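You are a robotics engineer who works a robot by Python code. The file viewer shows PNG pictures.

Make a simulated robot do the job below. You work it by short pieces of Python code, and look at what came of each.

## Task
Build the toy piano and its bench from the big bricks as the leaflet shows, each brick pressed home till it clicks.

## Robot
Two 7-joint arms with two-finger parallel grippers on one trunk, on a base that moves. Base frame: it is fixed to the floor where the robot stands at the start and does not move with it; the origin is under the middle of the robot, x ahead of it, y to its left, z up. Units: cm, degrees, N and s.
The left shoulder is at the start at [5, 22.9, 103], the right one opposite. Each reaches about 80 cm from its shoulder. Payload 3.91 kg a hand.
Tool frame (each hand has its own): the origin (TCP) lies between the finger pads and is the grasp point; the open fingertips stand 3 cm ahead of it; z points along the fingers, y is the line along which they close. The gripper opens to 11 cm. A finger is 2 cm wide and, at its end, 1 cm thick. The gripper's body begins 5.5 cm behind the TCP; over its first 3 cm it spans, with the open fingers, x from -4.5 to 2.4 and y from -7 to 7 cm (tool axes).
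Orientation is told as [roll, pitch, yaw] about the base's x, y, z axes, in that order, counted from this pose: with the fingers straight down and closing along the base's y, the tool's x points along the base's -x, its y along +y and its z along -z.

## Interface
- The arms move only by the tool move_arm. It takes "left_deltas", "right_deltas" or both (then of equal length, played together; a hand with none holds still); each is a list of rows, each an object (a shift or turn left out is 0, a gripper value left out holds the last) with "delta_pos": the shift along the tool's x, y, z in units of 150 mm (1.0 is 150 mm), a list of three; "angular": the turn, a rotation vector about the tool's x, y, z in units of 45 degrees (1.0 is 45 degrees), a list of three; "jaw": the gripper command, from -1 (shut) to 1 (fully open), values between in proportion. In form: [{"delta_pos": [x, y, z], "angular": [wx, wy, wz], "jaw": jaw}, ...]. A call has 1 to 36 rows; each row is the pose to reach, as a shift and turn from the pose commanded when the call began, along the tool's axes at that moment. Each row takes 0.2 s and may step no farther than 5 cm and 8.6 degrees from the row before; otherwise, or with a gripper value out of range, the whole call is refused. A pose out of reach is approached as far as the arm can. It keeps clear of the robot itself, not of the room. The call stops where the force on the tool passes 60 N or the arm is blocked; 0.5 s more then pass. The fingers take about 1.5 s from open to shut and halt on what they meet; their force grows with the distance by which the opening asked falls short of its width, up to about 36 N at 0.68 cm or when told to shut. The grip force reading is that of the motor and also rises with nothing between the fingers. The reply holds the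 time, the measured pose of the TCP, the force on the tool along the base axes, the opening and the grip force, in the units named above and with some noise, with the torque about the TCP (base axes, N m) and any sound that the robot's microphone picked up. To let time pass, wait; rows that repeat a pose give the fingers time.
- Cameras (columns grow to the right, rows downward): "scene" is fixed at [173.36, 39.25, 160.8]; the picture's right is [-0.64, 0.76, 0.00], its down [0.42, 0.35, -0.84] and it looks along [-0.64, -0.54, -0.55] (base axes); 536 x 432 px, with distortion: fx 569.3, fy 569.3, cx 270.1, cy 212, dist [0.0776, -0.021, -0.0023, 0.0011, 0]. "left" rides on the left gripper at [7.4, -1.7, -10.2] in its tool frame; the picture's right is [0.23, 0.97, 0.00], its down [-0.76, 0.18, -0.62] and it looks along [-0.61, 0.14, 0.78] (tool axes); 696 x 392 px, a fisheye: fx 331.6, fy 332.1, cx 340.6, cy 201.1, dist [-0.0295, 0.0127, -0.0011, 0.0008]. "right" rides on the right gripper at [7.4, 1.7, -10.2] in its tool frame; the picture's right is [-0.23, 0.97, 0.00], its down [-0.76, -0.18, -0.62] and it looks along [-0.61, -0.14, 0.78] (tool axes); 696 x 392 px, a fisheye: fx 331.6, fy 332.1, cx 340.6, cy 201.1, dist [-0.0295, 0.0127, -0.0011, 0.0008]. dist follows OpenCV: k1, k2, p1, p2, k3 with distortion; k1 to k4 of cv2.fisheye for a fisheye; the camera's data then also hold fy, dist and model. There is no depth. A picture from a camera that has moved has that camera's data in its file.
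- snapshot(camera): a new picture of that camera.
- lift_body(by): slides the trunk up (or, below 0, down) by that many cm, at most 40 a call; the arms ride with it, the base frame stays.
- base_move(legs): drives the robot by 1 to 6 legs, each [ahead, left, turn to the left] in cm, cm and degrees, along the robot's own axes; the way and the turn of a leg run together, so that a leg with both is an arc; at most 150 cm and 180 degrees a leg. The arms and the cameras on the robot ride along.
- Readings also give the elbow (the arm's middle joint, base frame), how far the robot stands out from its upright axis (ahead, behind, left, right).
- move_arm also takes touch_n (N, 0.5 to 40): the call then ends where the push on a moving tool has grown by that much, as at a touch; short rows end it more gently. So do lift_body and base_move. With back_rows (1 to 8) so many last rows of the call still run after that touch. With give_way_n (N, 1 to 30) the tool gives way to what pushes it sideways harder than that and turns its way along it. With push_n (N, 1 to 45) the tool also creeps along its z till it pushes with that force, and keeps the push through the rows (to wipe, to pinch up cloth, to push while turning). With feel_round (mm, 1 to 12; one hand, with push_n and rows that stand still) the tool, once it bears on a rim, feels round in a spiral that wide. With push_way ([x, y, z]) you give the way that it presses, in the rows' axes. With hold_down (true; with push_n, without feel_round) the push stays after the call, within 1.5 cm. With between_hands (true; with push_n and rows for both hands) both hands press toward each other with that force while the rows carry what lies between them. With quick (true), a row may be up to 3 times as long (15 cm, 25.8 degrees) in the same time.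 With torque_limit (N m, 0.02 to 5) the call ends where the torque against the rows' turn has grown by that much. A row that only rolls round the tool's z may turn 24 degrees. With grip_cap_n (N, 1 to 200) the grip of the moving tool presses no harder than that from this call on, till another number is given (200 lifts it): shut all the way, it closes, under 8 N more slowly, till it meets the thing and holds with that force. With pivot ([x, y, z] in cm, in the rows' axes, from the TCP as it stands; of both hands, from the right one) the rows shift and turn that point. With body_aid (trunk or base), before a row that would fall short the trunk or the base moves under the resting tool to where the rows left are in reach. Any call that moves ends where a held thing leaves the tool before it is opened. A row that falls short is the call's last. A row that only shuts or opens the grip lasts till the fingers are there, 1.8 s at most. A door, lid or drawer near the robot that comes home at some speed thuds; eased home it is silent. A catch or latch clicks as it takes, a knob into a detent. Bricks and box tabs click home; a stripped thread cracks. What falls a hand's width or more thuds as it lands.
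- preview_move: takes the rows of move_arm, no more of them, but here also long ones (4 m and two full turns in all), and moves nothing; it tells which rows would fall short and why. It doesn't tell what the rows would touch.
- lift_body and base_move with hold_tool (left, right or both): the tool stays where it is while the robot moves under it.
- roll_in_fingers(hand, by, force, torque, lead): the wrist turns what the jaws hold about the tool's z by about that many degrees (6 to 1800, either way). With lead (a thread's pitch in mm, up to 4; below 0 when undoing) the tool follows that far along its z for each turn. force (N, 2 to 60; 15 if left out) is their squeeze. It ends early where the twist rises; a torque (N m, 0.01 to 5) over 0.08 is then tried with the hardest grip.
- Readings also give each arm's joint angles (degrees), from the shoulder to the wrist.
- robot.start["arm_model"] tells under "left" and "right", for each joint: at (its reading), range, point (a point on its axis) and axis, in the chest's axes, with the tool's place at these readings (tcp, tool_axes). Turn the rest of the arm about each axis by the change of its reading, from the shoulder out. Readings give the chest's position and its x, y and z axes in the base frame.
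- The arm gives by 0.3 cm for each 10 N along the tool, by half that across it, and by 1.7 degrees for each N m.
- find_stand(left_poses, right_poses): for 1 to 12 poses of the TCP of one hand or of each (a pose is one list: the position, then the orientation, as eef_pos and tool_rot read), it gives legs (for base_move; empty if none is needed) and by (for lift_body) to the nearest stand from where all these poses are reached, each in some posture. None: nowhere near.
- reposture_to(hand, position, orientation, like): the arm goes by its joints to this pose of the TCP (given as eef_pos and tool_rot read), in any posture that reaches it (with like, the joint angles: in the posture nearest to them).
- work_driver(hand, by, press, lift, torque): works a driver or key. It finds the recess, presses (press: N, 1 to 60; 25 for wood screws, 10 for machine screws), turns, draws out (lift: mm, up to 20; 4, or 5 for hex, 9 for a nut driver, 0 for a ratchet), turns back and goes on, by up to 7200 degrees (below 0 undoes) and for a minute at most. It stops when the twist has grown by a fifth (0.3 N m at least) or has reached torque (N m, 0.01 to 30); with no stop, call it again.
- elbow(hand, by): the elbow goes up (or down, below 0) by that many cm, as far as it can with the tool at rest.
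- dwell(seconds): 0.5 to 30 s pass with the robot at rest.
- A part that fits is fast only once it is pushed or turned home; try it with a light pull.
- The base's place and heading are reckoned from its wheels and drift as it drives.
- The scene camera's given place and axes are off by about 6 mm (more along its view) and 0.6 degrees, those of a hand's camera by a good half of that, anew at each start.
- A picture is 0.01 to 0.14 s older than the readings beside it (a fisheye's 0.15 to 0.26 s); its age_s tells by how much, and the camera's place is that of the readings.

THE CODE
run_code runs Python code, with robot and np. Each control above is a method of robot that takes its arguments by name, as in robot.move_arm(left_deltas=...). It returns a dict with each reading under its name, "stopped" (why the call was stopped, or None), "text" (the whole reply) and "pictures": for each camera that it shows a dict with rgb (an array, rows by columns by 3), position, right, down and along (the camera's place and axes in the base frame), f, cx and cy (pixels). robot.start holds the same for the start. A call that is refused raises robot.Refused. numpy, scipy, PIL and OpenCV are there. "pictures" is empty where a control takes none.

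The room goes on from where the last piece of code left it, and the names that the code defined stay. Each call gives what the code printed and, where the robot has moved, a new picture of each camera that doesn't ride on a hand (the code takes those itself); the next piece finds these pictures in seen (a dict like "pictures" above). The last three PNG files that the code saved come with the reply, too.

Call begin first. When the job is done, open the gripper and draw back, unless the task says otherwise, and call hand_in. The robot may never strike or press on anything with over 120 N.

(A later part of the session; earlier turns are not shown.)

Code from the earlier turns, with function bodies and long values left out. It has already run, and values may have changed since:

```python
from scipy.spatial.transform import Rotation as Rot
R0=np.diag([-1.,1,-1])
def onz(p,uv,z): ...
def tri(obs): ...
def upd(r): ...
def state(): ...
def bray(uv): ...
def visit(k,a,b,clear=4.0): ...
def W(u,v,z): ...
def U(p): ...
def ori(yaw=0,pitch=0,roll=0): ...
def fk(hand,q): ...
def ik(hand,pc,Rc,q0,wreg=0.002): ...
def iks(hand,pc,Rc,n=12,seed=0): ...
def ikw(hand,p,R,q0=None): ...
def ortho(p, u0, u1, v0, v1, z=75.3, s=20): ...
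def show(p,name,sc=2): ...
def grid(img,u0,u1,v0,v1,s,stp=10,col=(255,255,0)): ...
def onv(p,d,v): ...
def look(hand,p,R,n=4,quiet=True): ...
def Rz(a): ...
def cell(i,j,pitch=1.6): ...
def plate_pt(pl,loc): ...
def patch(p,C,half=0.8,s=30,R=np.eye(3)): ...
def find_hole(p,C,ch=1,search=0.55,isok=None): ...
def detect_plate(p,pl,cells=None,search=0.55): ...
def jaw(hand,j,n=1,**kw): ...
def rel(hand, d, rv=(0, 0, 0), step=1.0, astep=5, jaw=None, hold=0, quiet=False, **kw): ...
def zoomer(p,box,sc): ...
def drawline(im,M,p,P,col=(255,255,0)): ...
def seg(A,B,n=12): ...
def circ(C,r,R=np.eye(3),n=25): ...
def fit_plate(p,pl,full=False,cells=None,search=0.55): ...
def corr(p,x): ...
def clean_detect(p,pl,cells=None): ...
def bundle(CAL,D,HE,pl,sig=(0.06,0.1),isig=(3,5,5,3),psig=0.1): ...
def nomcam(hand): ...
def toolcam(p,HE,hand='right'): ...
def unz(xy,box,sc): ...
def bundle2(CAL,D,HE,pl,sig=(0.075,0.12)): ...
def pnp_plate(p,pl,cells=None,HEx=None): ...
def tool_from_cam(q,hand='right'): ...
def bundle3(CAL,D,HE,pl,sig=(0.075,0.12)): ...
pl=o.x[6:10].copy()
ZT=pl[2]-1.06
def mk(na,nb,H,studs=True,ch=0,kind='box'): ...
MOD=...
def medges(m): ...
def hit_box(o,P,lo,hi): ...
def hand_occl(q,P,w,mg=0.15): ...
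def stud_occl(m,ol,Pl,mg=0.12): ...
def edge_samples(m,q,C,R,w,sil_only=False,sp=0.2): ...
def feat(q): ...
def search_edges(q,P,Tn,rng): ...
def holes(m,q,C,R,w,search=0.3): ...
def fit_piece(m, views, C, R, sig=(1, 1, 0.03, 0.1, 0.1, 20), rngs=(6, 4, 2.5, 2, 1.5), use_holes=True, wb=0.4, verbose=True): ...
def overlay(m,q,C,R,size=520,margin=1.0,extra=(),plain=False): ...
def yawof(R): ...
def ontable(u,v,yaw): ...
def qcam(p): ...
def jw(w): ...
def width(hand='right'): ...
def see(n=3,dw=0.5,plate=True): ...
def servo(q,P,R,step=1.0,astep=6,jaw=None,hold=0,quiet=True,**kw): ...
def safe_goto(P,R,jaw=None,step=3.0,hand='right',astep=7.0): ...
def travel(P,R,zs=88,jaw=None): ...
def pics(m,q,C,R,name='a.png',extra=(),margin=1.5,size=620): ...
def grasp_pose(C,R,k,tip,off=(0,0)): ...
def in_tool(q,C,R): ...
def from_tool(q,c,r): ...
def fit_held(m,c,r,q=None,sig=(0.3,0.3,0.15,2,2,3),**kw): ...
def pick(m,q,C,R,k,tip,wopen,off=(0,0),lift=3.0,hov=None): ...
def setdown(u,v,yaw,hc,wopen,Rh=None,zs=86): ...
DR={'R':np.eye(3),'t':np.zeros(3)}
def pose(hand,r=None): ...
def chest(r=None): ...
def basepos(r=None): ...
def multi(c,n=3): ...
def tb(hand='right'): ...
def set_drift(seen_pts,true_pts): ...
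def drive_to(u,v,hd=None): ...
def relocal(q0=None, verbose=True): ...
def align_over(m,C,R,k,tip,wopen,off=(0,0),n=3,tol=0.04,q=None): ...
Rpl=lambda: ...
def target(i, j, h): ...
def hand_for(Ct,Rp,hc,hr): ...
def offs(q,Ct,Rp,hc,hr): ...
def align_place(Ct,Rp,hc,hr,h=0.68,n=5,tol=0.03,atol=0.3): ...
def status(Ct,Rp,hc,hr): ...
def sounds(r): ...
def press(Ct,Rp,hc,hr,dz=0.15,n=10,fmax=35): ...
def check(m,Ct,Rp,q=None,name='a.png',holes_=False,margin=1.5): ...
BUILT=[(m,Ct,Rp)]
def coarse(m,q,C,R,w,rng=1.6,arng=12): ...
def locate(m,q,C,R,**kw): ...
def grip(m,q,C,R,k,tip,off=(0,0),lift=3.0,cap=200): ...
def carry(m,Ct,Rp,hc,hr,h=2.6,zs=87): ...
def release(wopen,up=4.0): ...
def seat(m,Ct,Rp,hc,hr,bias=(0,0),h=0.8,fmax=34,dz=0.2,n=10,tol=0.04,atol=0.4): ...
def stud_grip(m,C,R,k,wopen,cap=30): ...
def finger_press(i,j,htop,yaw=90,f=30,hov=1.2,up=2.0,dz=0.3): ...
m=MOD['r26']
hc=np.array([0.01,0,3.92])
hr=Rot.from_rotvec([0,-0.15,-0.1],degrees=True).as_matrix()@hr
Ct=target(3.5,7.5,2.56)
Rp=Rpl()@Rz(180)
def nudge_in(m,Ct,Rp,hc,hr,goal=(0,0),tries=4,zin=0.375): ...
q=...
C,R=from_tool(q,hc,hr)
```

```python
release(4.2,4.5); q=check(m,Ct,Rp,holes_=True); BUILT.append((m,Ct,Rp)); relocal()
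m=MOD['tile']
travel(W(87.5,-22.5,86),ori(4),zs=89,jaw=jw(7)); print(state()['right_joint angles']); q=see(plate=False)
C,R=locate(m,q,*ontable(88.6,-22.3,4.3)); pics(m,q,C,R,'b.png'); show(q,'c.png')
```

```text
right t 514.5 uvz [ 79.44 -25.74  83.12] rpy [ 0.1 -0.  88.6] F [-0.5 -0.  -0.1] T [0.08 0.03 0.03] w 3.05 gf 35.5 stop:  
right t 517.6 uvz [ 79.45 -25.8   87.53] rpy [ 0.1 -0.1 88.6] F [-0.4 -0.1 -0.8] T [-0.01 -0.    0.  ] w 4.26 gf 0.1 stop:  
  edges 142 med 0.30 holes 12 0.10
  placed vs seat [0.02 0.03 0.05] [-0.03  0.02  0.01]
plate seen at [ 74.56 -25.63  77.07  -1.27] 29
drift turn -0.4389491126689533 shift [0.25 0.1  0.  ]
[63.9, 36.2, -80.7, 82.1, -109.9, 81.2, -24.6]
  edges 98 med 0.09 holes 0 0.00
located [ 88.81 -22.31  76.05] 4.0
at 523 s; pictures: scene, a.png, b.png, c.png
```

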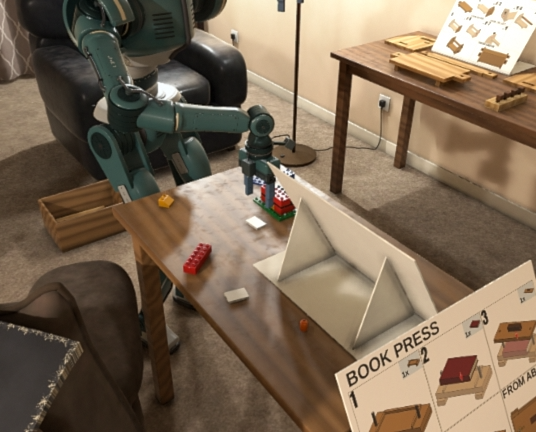

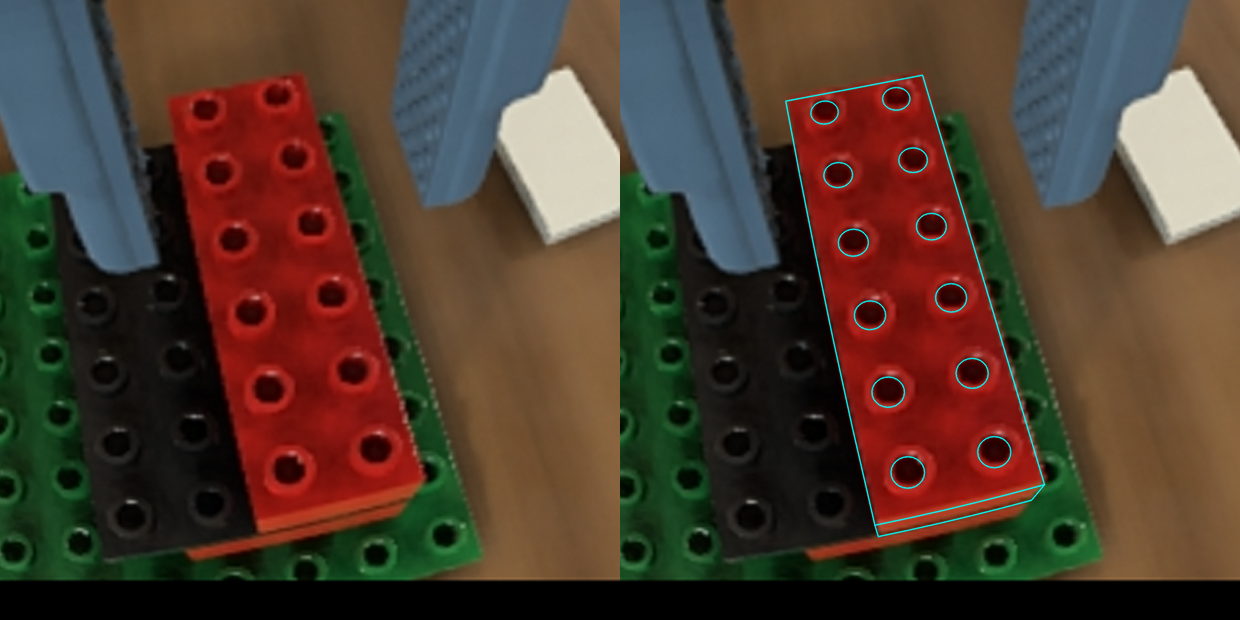

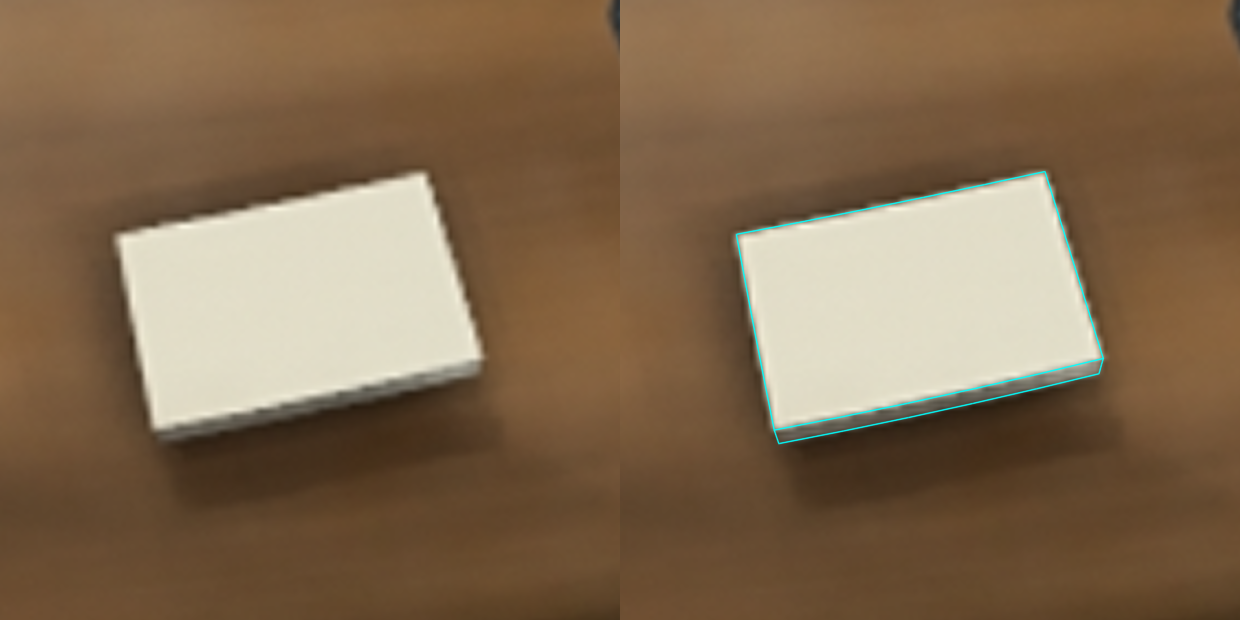

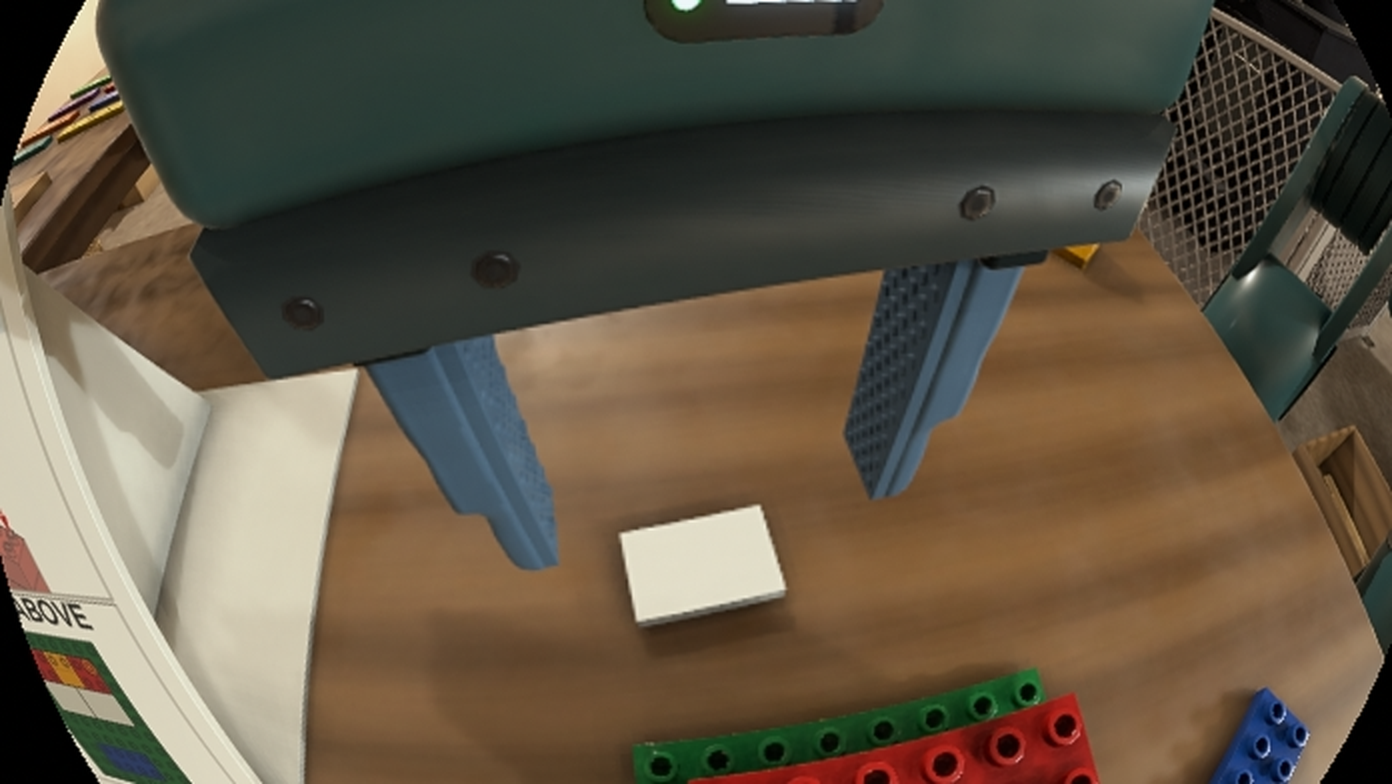

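```python
def tile_grip(C,R,k,tip,cap=25):
    m=MOD['tile']
    q,C,R=align_over(m,C,R,k,1.0,5.8,tol=0.08)
    r=rel('right',[0,0,-1.3],step=0.06,touch_n=2.5); assert r['stopped']
    q=see(plate=False); C,R=fit_piece(m,[(q,width()+0.1)],C,R,sig=(0.3,0.3,0.3,0.1,0.1,3),rngs=(3,2,1.5),wb=0.7); c0,_=in_tool(q,C,R); print('  tile in tool at touch',c0)
    d=tip
    for it in range(4):
        rel('right',[0,0,d],step=0.1,hold=1,quiet=True)
        q=see(plate=False); C,R=fit_piece(m,[(q,width()+0.1)],C,R,sig=(0.3,0.3,0.3,0.1,0.1,3),rngs=(3,2,1.5),wb=0.7); c,_=in_tool(q,C,R); tb(); print('  tile in tool',c,'tip',c[2]-c0[2])
        d=tip-(c[2]-c0[2])
        if abs(d)<0.035: break
    jaw('right',-1,grip_cap_n=cap); upd(robot.dwell(seconds=0.5)); tb()
    rel('right',[0,0,1.0],step=0.25,quiet=True)
    hr=(Rz(k)@R0).T
    q,C,R,hc,hr1=fit_held(m,np.array([c[0],0,c[2]]),hr,q=see(plate=False),sig=(0.2,0.1,0.1,0.5,2,1),wb=0.7); pics(m,q,C,R,margin=0.7)
    return q,hc,hr1,c0
q,hc,hr1,c0=tile_grip(C,R,0,0.28)
```

```text
edges 98 med 0.09 holes 0 0.00
  off by [ 1.19  0.11 -5.91] [0.22 0.28 0.29]
  edges 98 med 0.13 holes 0 0.00
  off by [ 0.21  0.01 -0.06] [-0.11  0.07 -0.22]
  edges 98 med 0.12 holes 0 0.00
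  off by [-0.04 -0.02 -0.02] [ 0.09 -0.37 -0.24]
right t 532.7 uvz [ 88.78 -22.28  78.98] rpy [-0.3  0.2  4.2] F [-0.4 -1.1  0.8] T [-0.02  0.02  0.01] w 5.82 gf 0.1 stop: stopped in row 21 (right hand): the force on the tool changed by as much as was asked; the commanded pose now  
  edges 98 med 0.12 holes 0 0.00
  tile in tool at touch [ 0.05 -0.03  3.07]
  edges 98 med 0.11 holes 0 0.00
right t 534.6 uvz [ 88.71 -22.41  79.18] rpy [-0.3  0.3  4.2] F [ 0.4 -0.8 -0.1] T [-0.01 -0.01  0.01] w 5.84 gf 0.1 stop:  
  tile in tool [ 0.04 -0.03  3.25] tip 0.18516257620191023
  edges 98 med 0.12 holes 0 0.00
right t 535.6 uvz [ 88.77 -22.34  79.41] rpy [-0.3  0.3  4.2] F [-0.6  0.1  0. ] T [-0.02  0.03  0.01] w 5.84 gf 0.1 stop:  
  tile in tool [ 0.04 -0.02  3.36] tip 0.29201922216478104
right t 537.1 uvz [ 88.77 -22.34  79.41] rpy [-0.3  0.3  4.2] F [ 0.4  0.2 -0.9] T [-0.01 -0.01  0.03] w 4.7 gf 22.8 stop:  
  edges 98 med 0.09 holes 0 0.00
  in hand: pos [ 0.04 -0.01  3.38] turn [-0.12 -0.04  0.13]
at 539 s; pictures: scene, a.png
```

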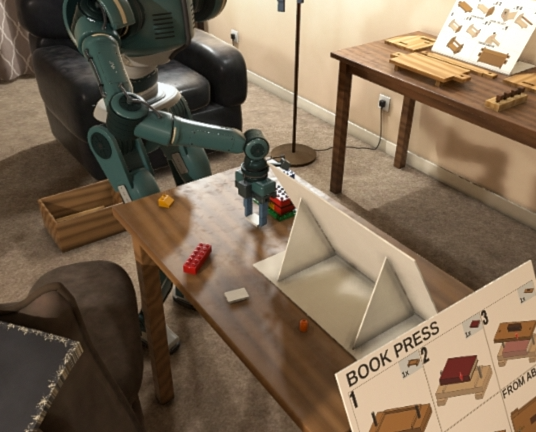

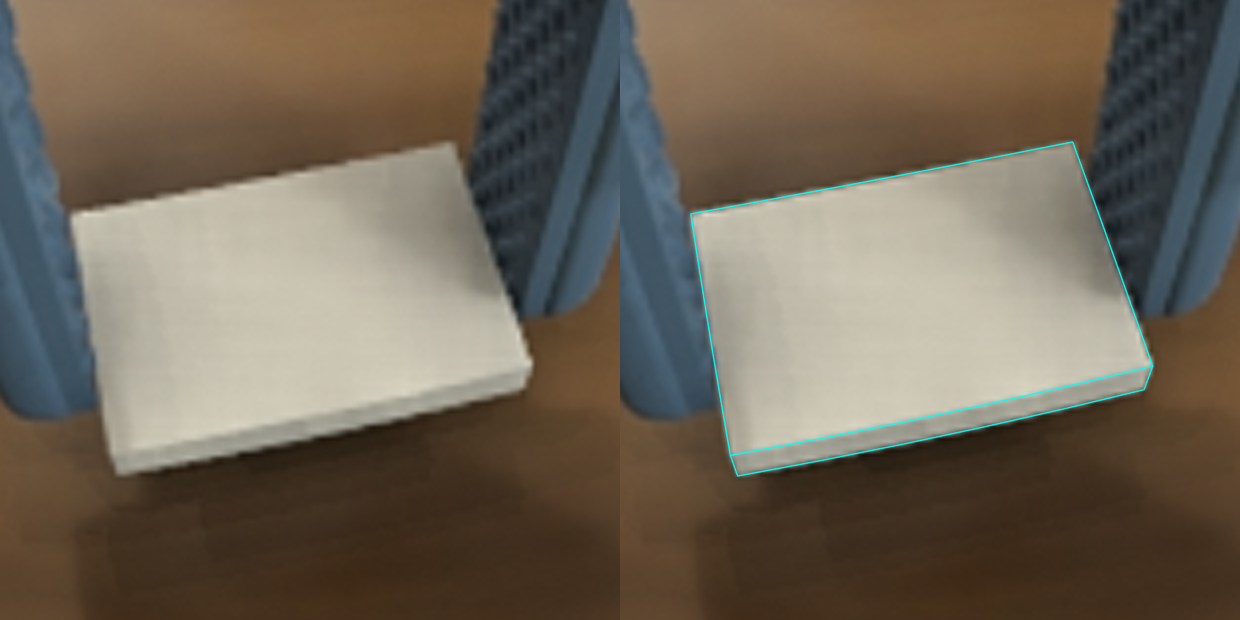

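```python
hc=np.array([0.09,-0.01,3.31]); hr=R0.T.copy()
Ct=target(2,5.5,2.56); Rp=Rpl()
q,C,R,hc2,hr2=carry(m,Ct+Rpl()@[-0.7,0,0],Rp,hc,hr,h=3.0,zs=89); print(pnp_plate(multi('right'),pl)[1:])
q=align_place(Ct+Rpl()@[-0.3,0,0],Rp,hc,hr,h=0.75,tol=0.1,atol=0.4)
q=align_place(Ct+Rpl()@[-0.04,0,0],Rp,hc,hr,h=0.62,tol=0.06,atol=0.4,n=3)
r=rel('right',[0,0,-0.55],step=0.04,touch_n=2.5); q=status(Ct,Rp,hc,hr)
C,R=from_tool(q,hc,hr); pics(m,q,C,R,extra=[(m,Ct,Rp,(255,0,255))],margin=1.5); show(q,'c.png')
```

```text
hand to [ 75.87 -23.14  85.51] [ 0.    0.   -1.71]
[66.4, 15.8, -81.4, 63.5, -111.4, 81.4, -17.7]
  edges 98 med 0.10 holes 0 0.00
  in hand: pos [ 0.06 -0.    3.35] turn [-0.21 -0.04  0.1 ]
(23, np.float64(0.0840899914595894))
  piece vs seat [-0.49 -0.09  3.13] [0.3  0.09 0.29]
  piece vs seat [-0.1   0.05  0.65] [ 0.05 -0.25 -0.18]
  piece vs seat [ 0.07 -0.04  0.74] [-0.2   0.4  -0.21]
  piece vs seat [-0.07  0.03  0.74] [ 0.   -0.24  0.33]
  piece vs seat [-0.3   0.03  0.72] [ 0.01 -0.24  0.32]
  piece vs seat [-0.    0.08  0.62] [ 0.29  0.17 -0.21]
  piece vs seat [-0.1  -0.    0.63] [-0.48 -0.01  0.29]
  piece vs seat [ 0.08 -0.11  0.62] [-0.03 -0.33 -0.15]
right t 553.9 uvz [ 76.79 -23.31  82.92] rpy [-0.1 -0.2 -2. ] F [0.3 0.2 1.1] T [ 0.04 -0.    0.01] w 4.7 gf 23.1 stop: stopped in row 9 (right hand): the force on the tool changed by as much as was asked; the commanded pose now l 
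  piece vs seat [ 0.05 -0.12  0.47] [-0.01 -0.21 -0.08] F [ 0.6  0.  -0.6] T [0.01 0.01 0.  ]
at 555 s; pictures: scene, a.png, c.png
```

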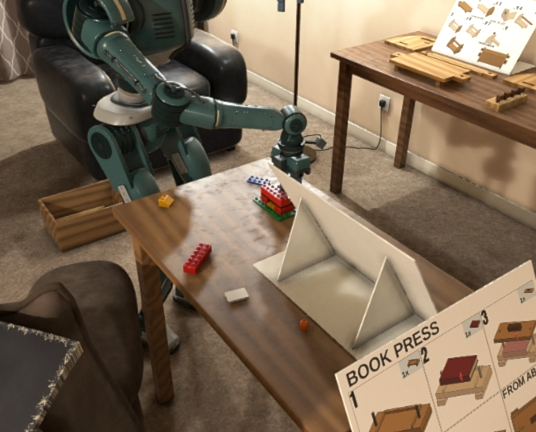

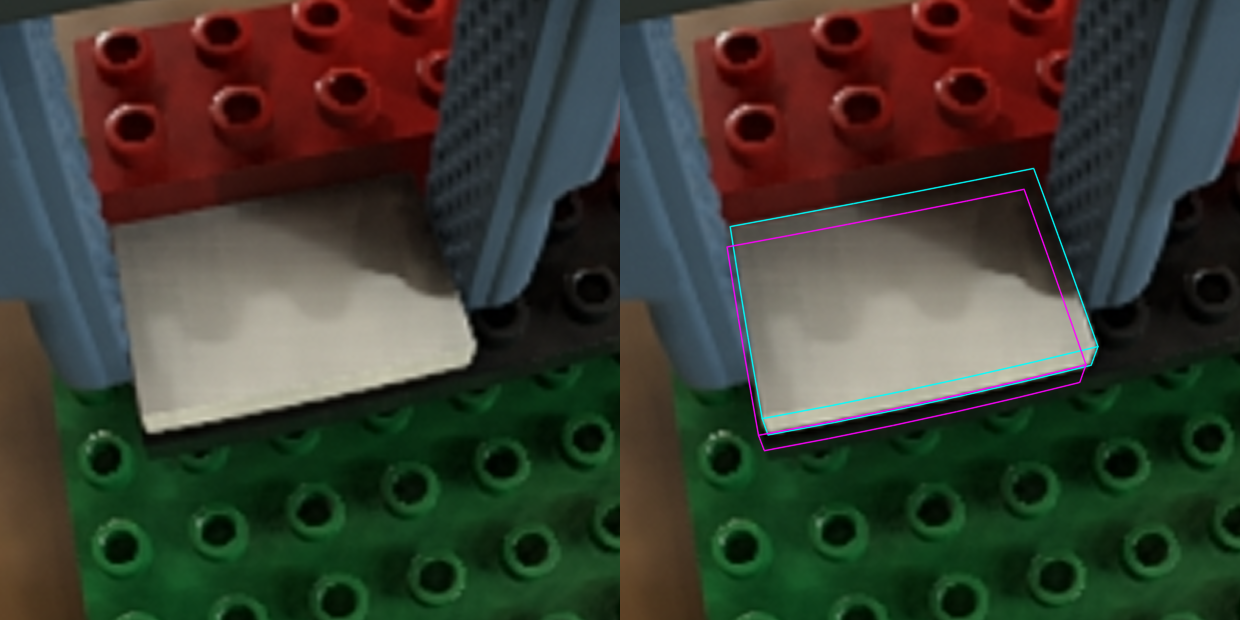

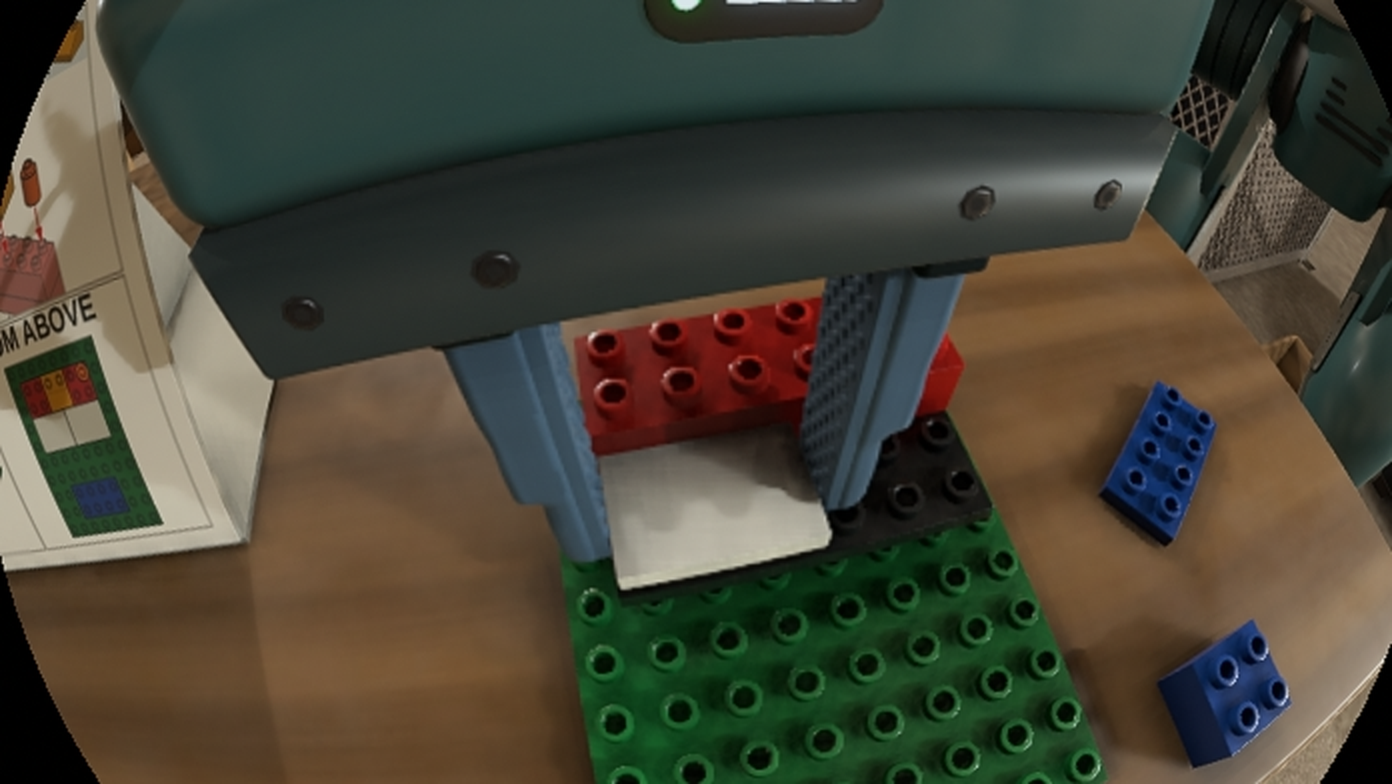

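```python
ok=nudge_in(m,Ct,Rp,hc,hr,goal=(0.01,0.0),zin=0.39); print(ok)
q=see(); q,C,R,hc2,hr2=fit_held(m,hc,hr,q=q,sig=(0.2,0.1,0.1,1,2,1),wb=0.7); pics(m,q,C,R,extra=[(m,Ct,Rp,(255,0,255))],margin=1.5)
```

```text
piece vs seat [ 0.05 -0.04  0.46] [-0.17 -0.18 -0.05] F [-0.1  0.2  0.5] T [-0.    0.02  0.01]
  piece vs seat [ 0.01 -0.    0.38] [-0.   -0.17 -0.04] F [-0.5 -0.   0.1] T [-0.    0.01 -0.02]
True
  edges 98 med 0.13 holes 0 0.00
  in hand: pos [ 0.05 -0.01  3.37] turn [-0.31  0.22  0.13]
at 559 s; pictures: scene, a.png
```

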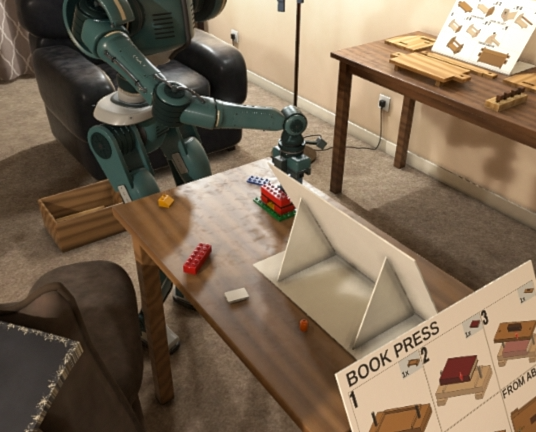

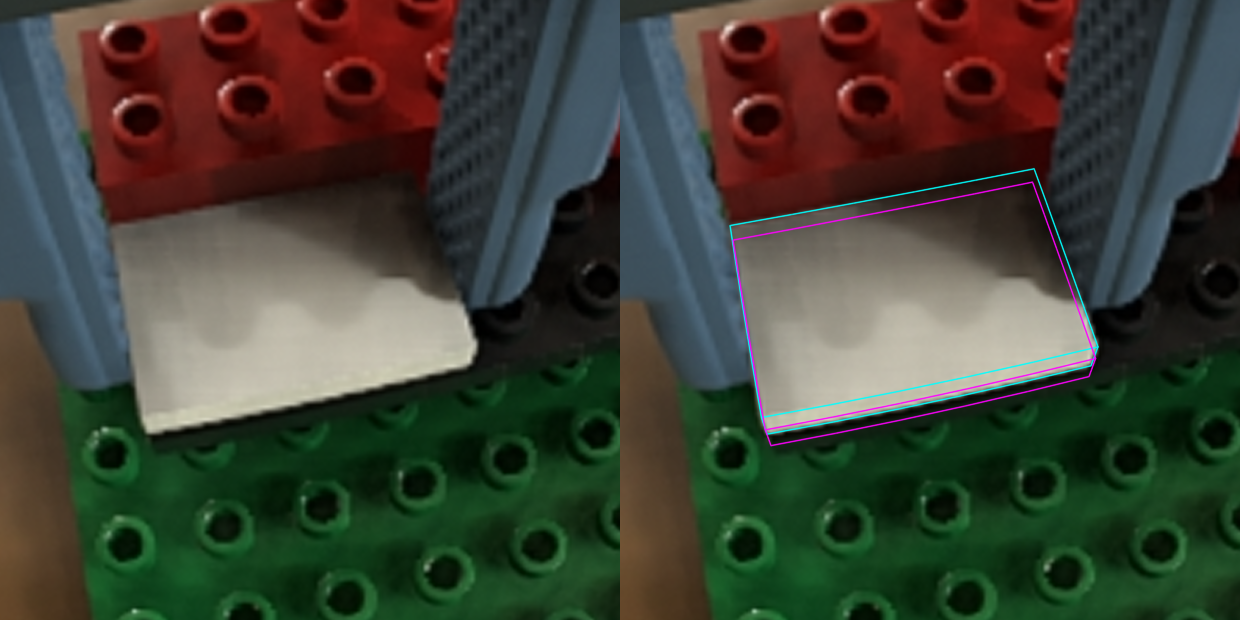

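```python
def press_part(Ct,Rp,hc,hr,dz=0.15,n=10,fmax=20,zstop=0.22):
    for i in range(n):
        r=rel('right',[0,0,-dz],step=0.05,hold=2,quiet=True); s=sounds(r)
        upd(robot.dwell(seconds=0.5)); s+=sounds(state())
        q=qcam(multi('right',2)); e,er=offs(q,Ct,Rp,hc,hr); r=state(); F=U(DR['R']@r['right_contact_force'])
        print('  piece vs seat',e,er,'F',F.round(1),'T',U(DR['R']@r['right_torque']),'w',width(),s or '')
        if s or F[2]>fmax or e[2]<zstop: break
    return q
q=press_part(Ct,Rp,hc,hr)
q,C,R,hc2,hr2=fit_held(m,hc,hr,q=q,sig=(0.2,0.1,0.2,2,2,1),wb=0.7); print(Rpl().T@(C-Ct)); pics(m,q,C,R,extra=[(m,Ct,Rp,(255,0,255))],margin=1.5)
```

```text
piece vs seat [ 0.01 -0.    0.38] [-0.01 -0.17 -0.04] F [ 0.1 -0.3  2.7] T [-0.04 -0.01  0.02] w 4.7 
  piece vs seat [ 0.01 -0.    0.38] [ 0.01 -0.16 -0.04] F [0.6 0.4 4.1] T [-0.03 -0.01  0.02] w 4.7 
  piece vs seat [ 0.01 -0.    0.36] [-0.01 -0.17 -0.04] F [1.6 0.2 7.4] T [-0.04 -0.05  0.  ] w 4.7 
  piece vs seat [ 0.   -0.    0.35] [-0.   -0.2  -0.05] F [ 2.1 -1.2  9.5] T [-0.07 -0.06  0.  ] w 4.7 
  piece vs seat [0.   0.   0.32] [-0.03 -0.28 -0.06] F [ 3.7 -1.4 13.7] T [-0.11 -0.08  0.  ] w 4.7 
  piece vs seat [0.   0.   0.15] [-0.06 -0.31 -0.07] F [ 2.6 -1.  11.8] T [-0.08 -0.07  0.01] w 4.7 
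  edges 98 med 0.11 holes 0 0.00
  in hand: pos [ 0.05 -0.01  3.38] turn [-0.2   0.23  0.21]
[0.04 0.   0.08]
at 569 s; pictures: scene, a.png
```

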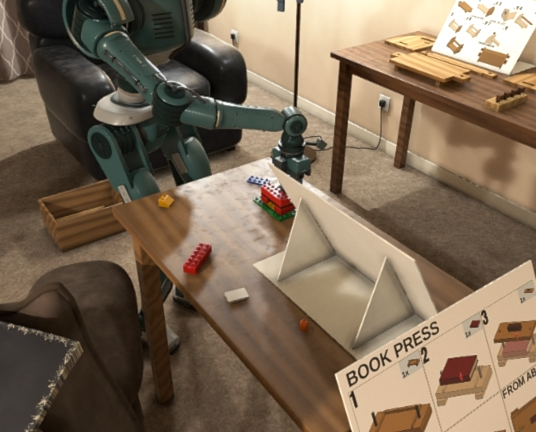

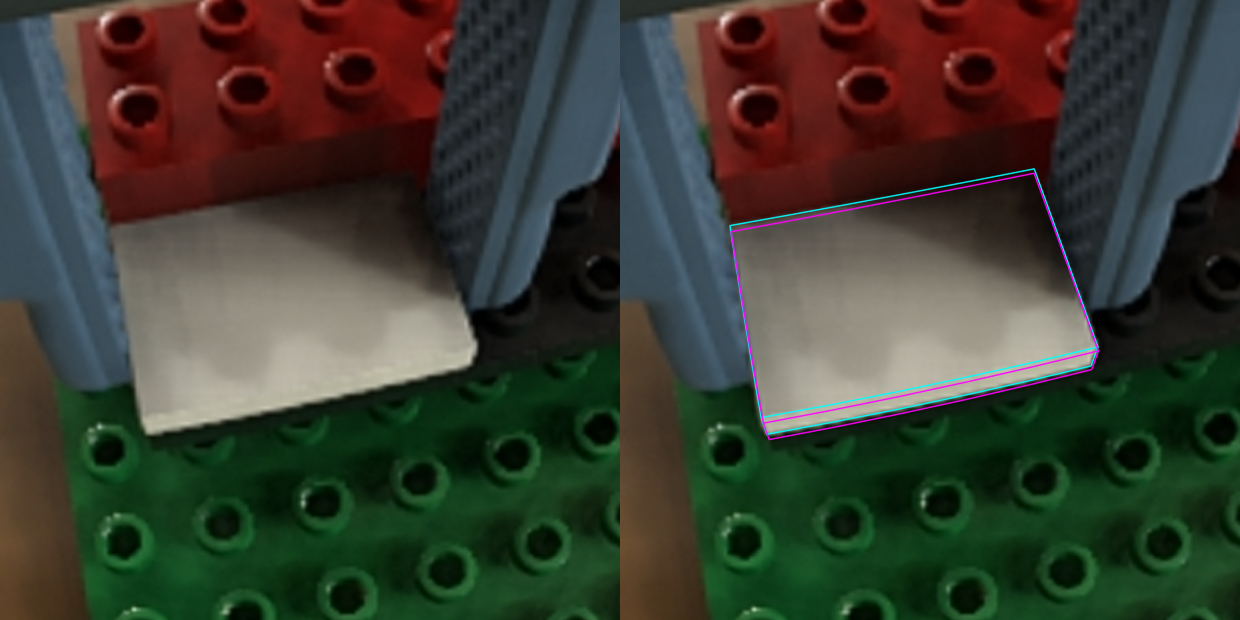

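```python
release(5.6,2.2); relocal(); jaw('right',-1)
out=finger_press(2,5.5,2.56+0.64,yaw=0,f=24,dz=0.25,up=3.5); print(out)
jaw('right',jw(7)); q=check(m,Ct,Rp); BUILT.append((m,Ct,Rp))
```

```text
right t 574.1 uvz [ 76.66 -23.25  82.71] rpy [-0.1 -0.2 -2. ] F [-0.7 -0.6  0.5] T [0.03 0.05 0.  ] w 4.7 gf 23.2 stop:  
right t 576.4 uvz [ 76.64 -23.08  84.75] rpy [-0.1 -0.1 -2. ] F [ 0.2 -0.3  1.2] T [0.   0.   0.01] w 5.59 gf 0.0 stop:  
plate seen at [ 75.03 -25.58  77.17  -1.82] 23
drift turn 0.11024594271510745 shift [-0.22  0.06  0.  ]
  tip vs top [-0.03 -0.02  0.13] F [-0.6  0.2  0.3] 
  tip vs top [-0.02 -0.01  0.11] F [ 0.9 -0.8  6.6] 
  tip vs top [-0.02 -0.01  0.1 ] F [ 3.1 -1.  11.8] 
  tip vs top [-0.02 -0.01  0.08] F [ 2.4 -2.3 14.2] 
['heard: click']
  tip vs top [-0.03 -0.01  0.  ] F [ 4.4 -2.7 19.3] 
  tip vs top [-0.03 -0.01  0.  ] F [ 5.1 -3.8 21.6] 
  tip vs top [-0.03 -0.01  0.  ] F [ 5.4 -3.4 22.9] 
['heard: click']
  edges 98 med 0.08 holes 0 0.00
  placed vs seat [-0.01  0.01  0.08] [-0.14  0.87 -0.11]
at 600 s; pictures: scene, a.png
```

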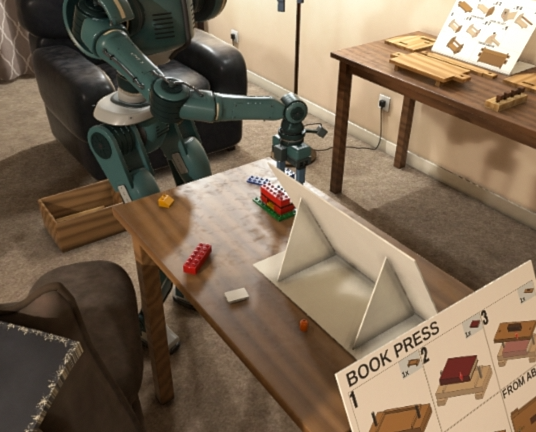

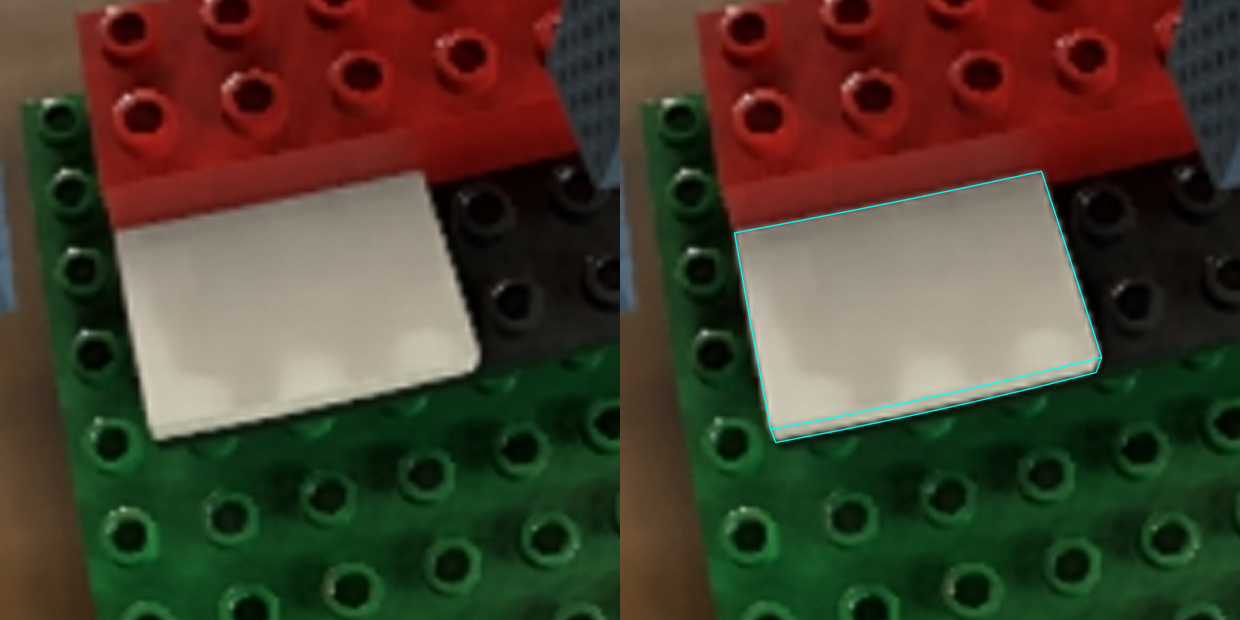

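```python
relocal()
travel(W(102,-42,92),ori(-20),zs=92,jaw=1)
safe_goto(W(104,-44,92),ori(-100)); print(state()['right_joint angles']); qa=see(plate=False); show(qa,'a.png')
safe_goto(W(92,-42,97),ori(-80)); print(state()['right_joint angles']); qb=see(plate=False); show(qb,'b.png'); print(basepos(),chest()[0][2])
```

```text
plate seen at [ 74.81 -25.47  77.11  -1.68] 24
drift turn -0.024267986098379393 shift [ 0.   -0.06  0.  ]
Traceback (most recent call last):
  File "code72", line 4, in <module>
    safe_goto(W(104,-44,92),ori(-100)); print(state()['right_joint angles']); qa=see(plate=False); show(qa,'a.png')
    ~~~~~~~~~^^^^^^^^^^^^^^^^^^^^^^^^^
  File "code35", line 14, in safe_goto
    if not t.startswith('every'): raise RuntimeError(t)
                                  ^^^^^^^^^^^^^^^^^^^^^
RuntimeError: right hand would fall short: row 12 (row 12: joint 4 at its end (1 is at the shoulder); short by 0.3 cm and 3.0 degrees; the last pose is in reach with the trunk moved by 5.0 cm; with body_aid the robot looks for a place from which the rows are in reach)
at 604 s; pictures: scene
```

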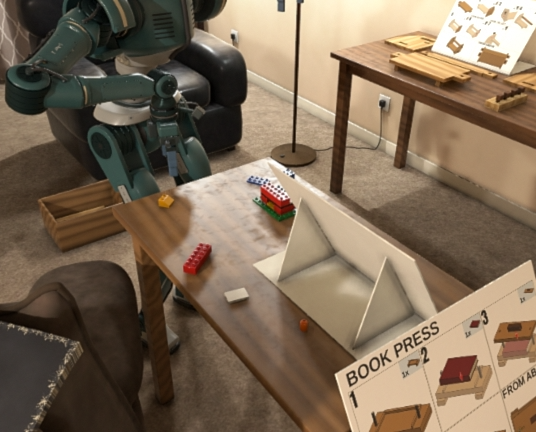

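```python
safe_goto(W(104,-40,88),ori(-95)); print(state()['right_joint angles']); qa=see(plate=False); show(qa,'a.png')
safe_goto(W(91,-42,94),ori(-75)); print(state()['right_joint angles']); qb=see(plate=False); show(qb,'b.png'); print(basepos(),chest()[0][2])
```

```text
[43.9, 76.1, -75.2, 133.6, -118.9, 76.2, 88.6]
[57.9, 47.6, -75.1, 131.9, -111.9, 96.9, 88.3]
[ 89.3  -76.41 113.71] 121.72999999999999
at 609 s; pictures: scene, a.png, b.png
```

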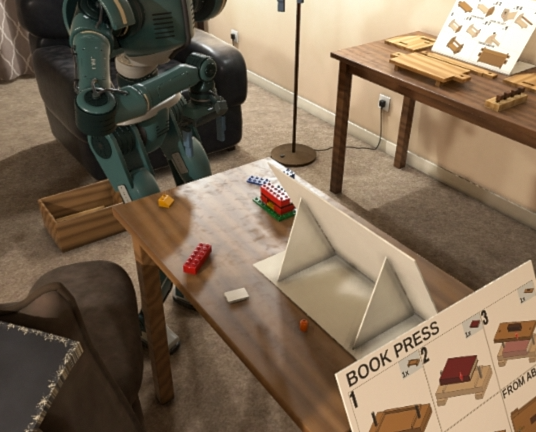

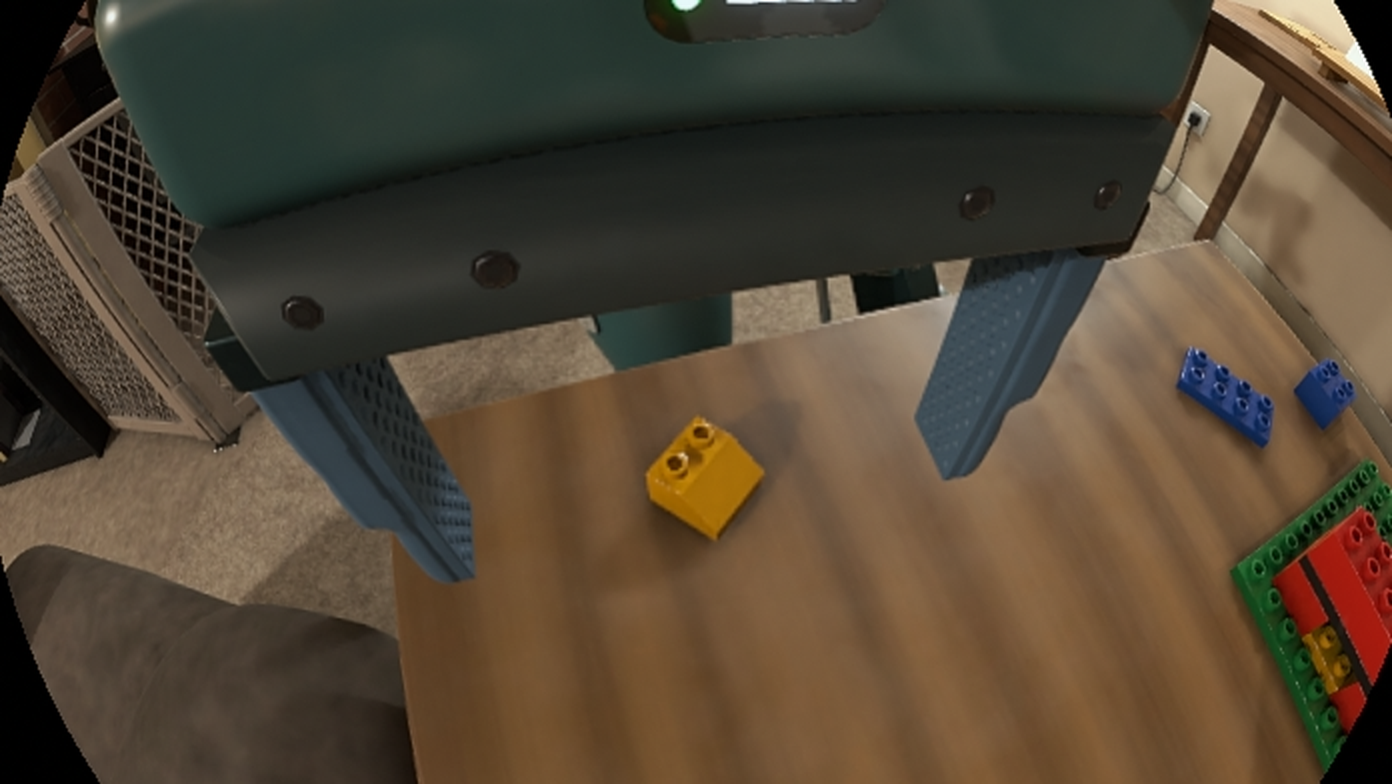

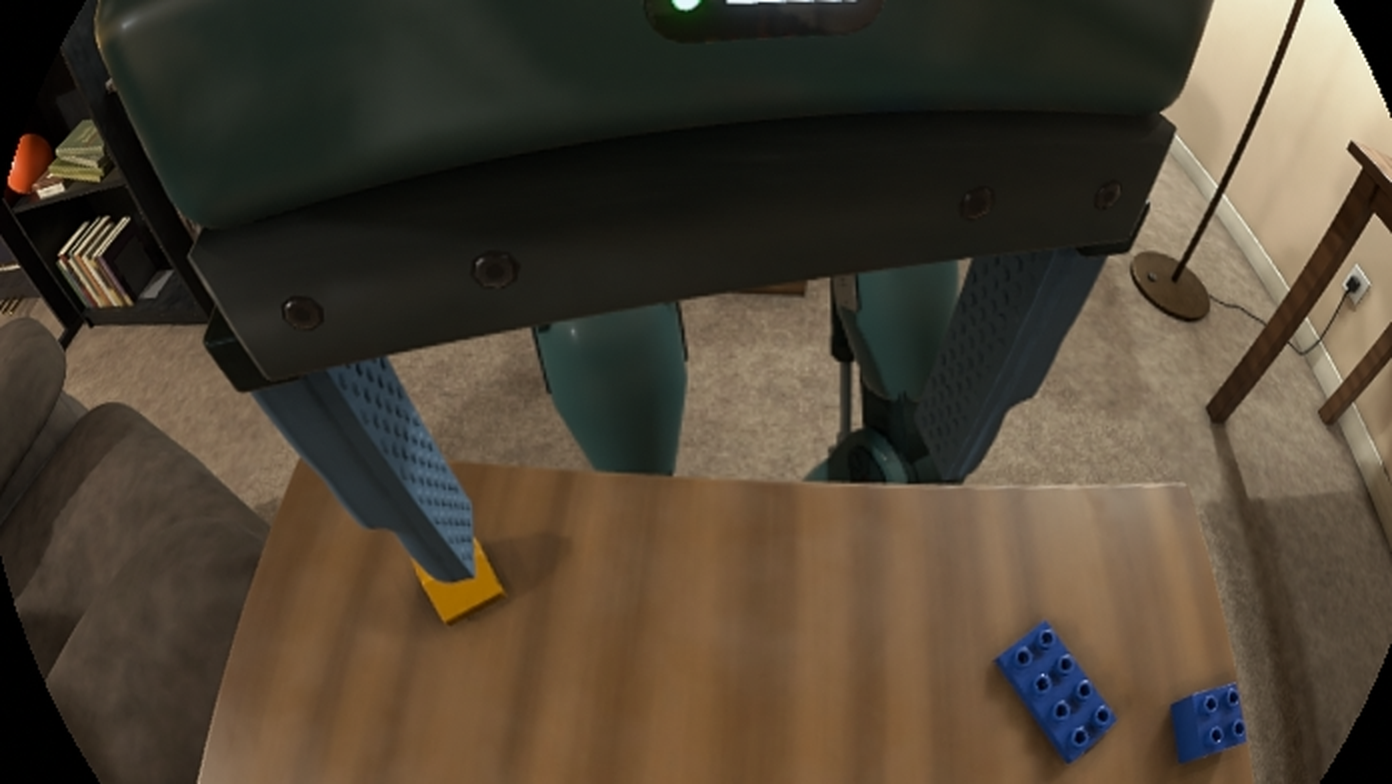

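```python
safe_goto(W(91,-42,90),ori(-75,-25)); qa=see(plate=False); show(qa,'a.png')
safe_goto(W(108,-41,88),ori(-100,-25)); qb=see(plate=False); show(qb,'b.png'); print(state()['right_joint angles'])
```

```text
[41.9, 81.1, -71.6, 120.4, -87.0, 76.4, 68.3]
at 613 s; pictures: scene, a.png, b.png
```

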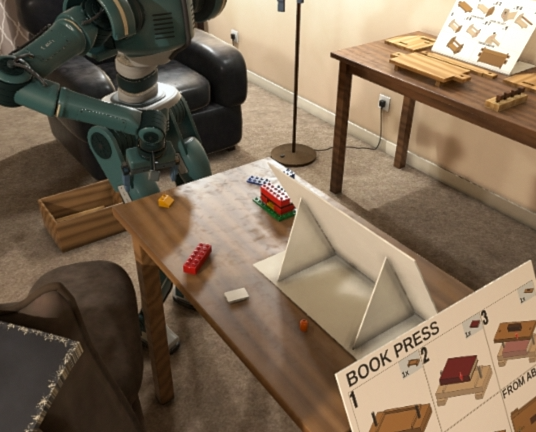

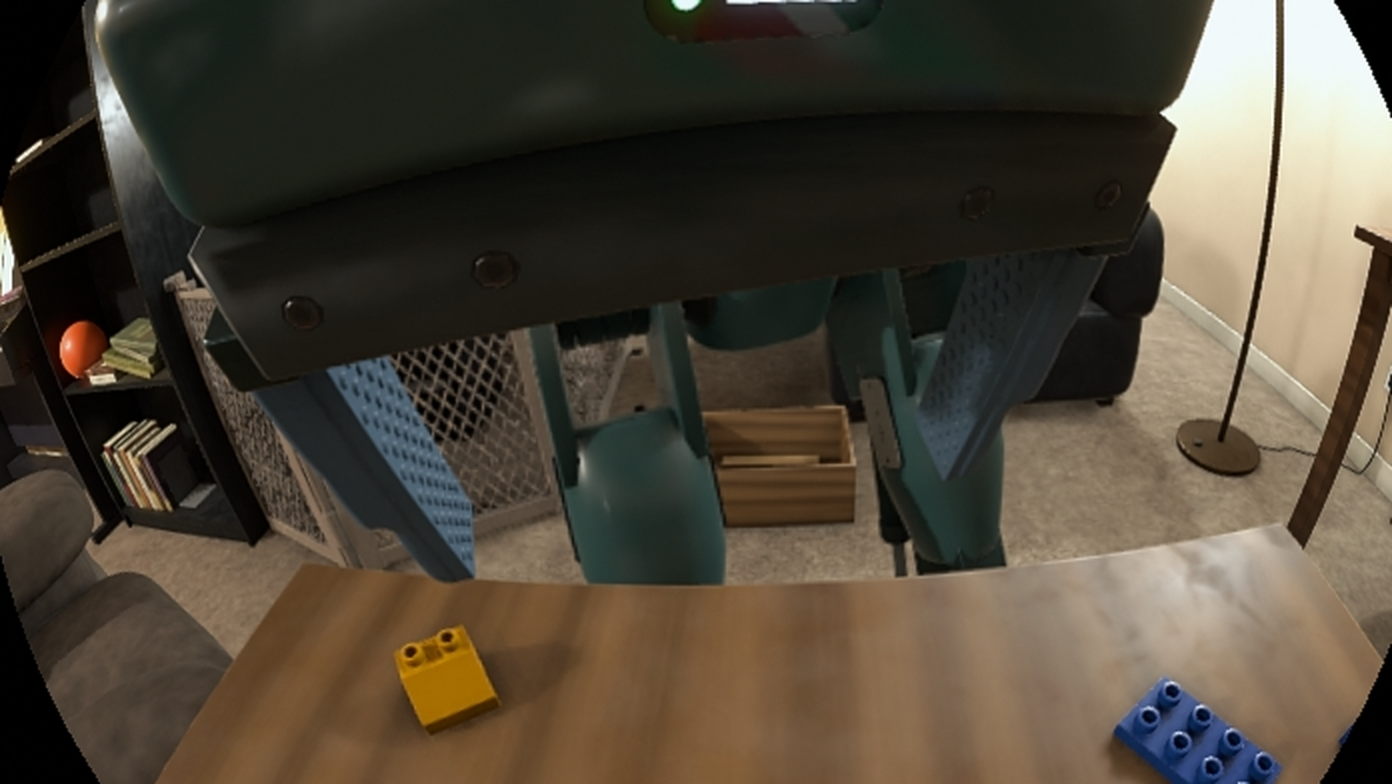

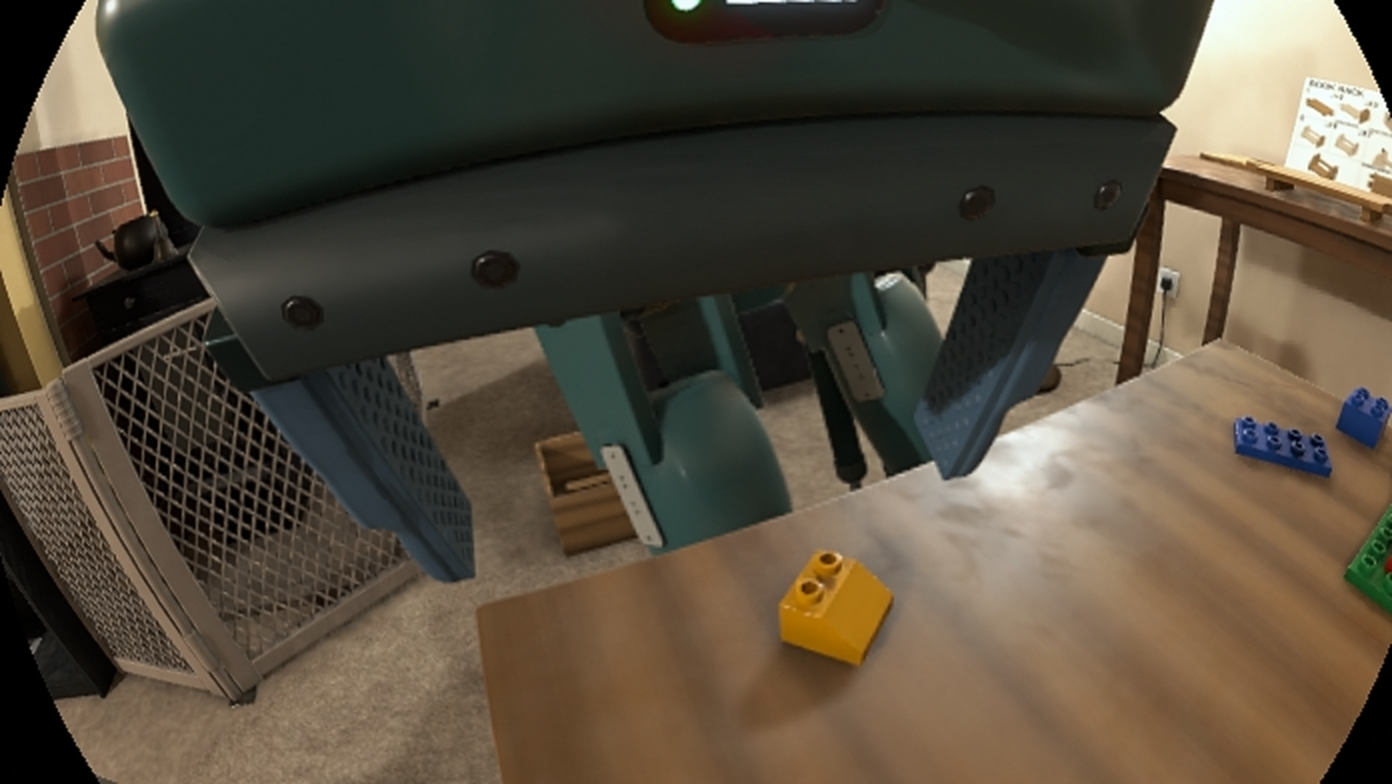

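```python
def s2p(x,y): return np.array([695-(x-0.5)/2,391-(y-0.5)/2])
b=basepos()
def robrel(X): return Rz(-b[2])@(U(X)-[b[0],b[1],0])
for nm,a_,b_ in[('plate lower front',(574,486),(659,462)),('thigh top outer',(578,437),(651,392)),('thigh top inner',(668,409),(718,371)),('label left leg top',(877,378),(850,322)),('label bottom',(578,560),(660,542))]:
    X,e=tri([(qa,s2p(*a_)),(qb,s2p(*b_))]); print(nm,robrel(X),U(X),e)
print('table end',U(onz(qa,[s2p(305,565),s2p(700,588),s2p(1283,525)],ZT)))
```

```text
plate lower front [  3.99 -17.43  71.2 ] [103.66 -65.75  71.2 ] [array([-0.1, -0.5]), array([0.2, 0.5])]
thigh top outer [  3.05 -16.31  74.93] [103.01 -67.06  74.93] [array([0.7, 3.8]), array([-1.5, -3.7])]
thigh top inner [ 2.3  -9.79 74.13] [ 97.34 -70.37  74.13] [array([-0.1, -0.8]), array([0.3, 0.8])]
label left leg top [ 2.06  7.42 71.82] [ 81.68 -77.51  71.82] [array([-0.1, -0.8]), array([0.2, 0.7])]
label bottom [  4.09 -18.53  65.01] [104.63 -65.22  65.01] [array([0. , 0.3]), array([-0.1, -0.3])]
table end [[115.4  -51.71  76.02]
 [ 93.51 -51.36  76.02]
 [ 62.95 -50.75  76.02]]
at 613 s; pictures: none, as the robot has not moved
```

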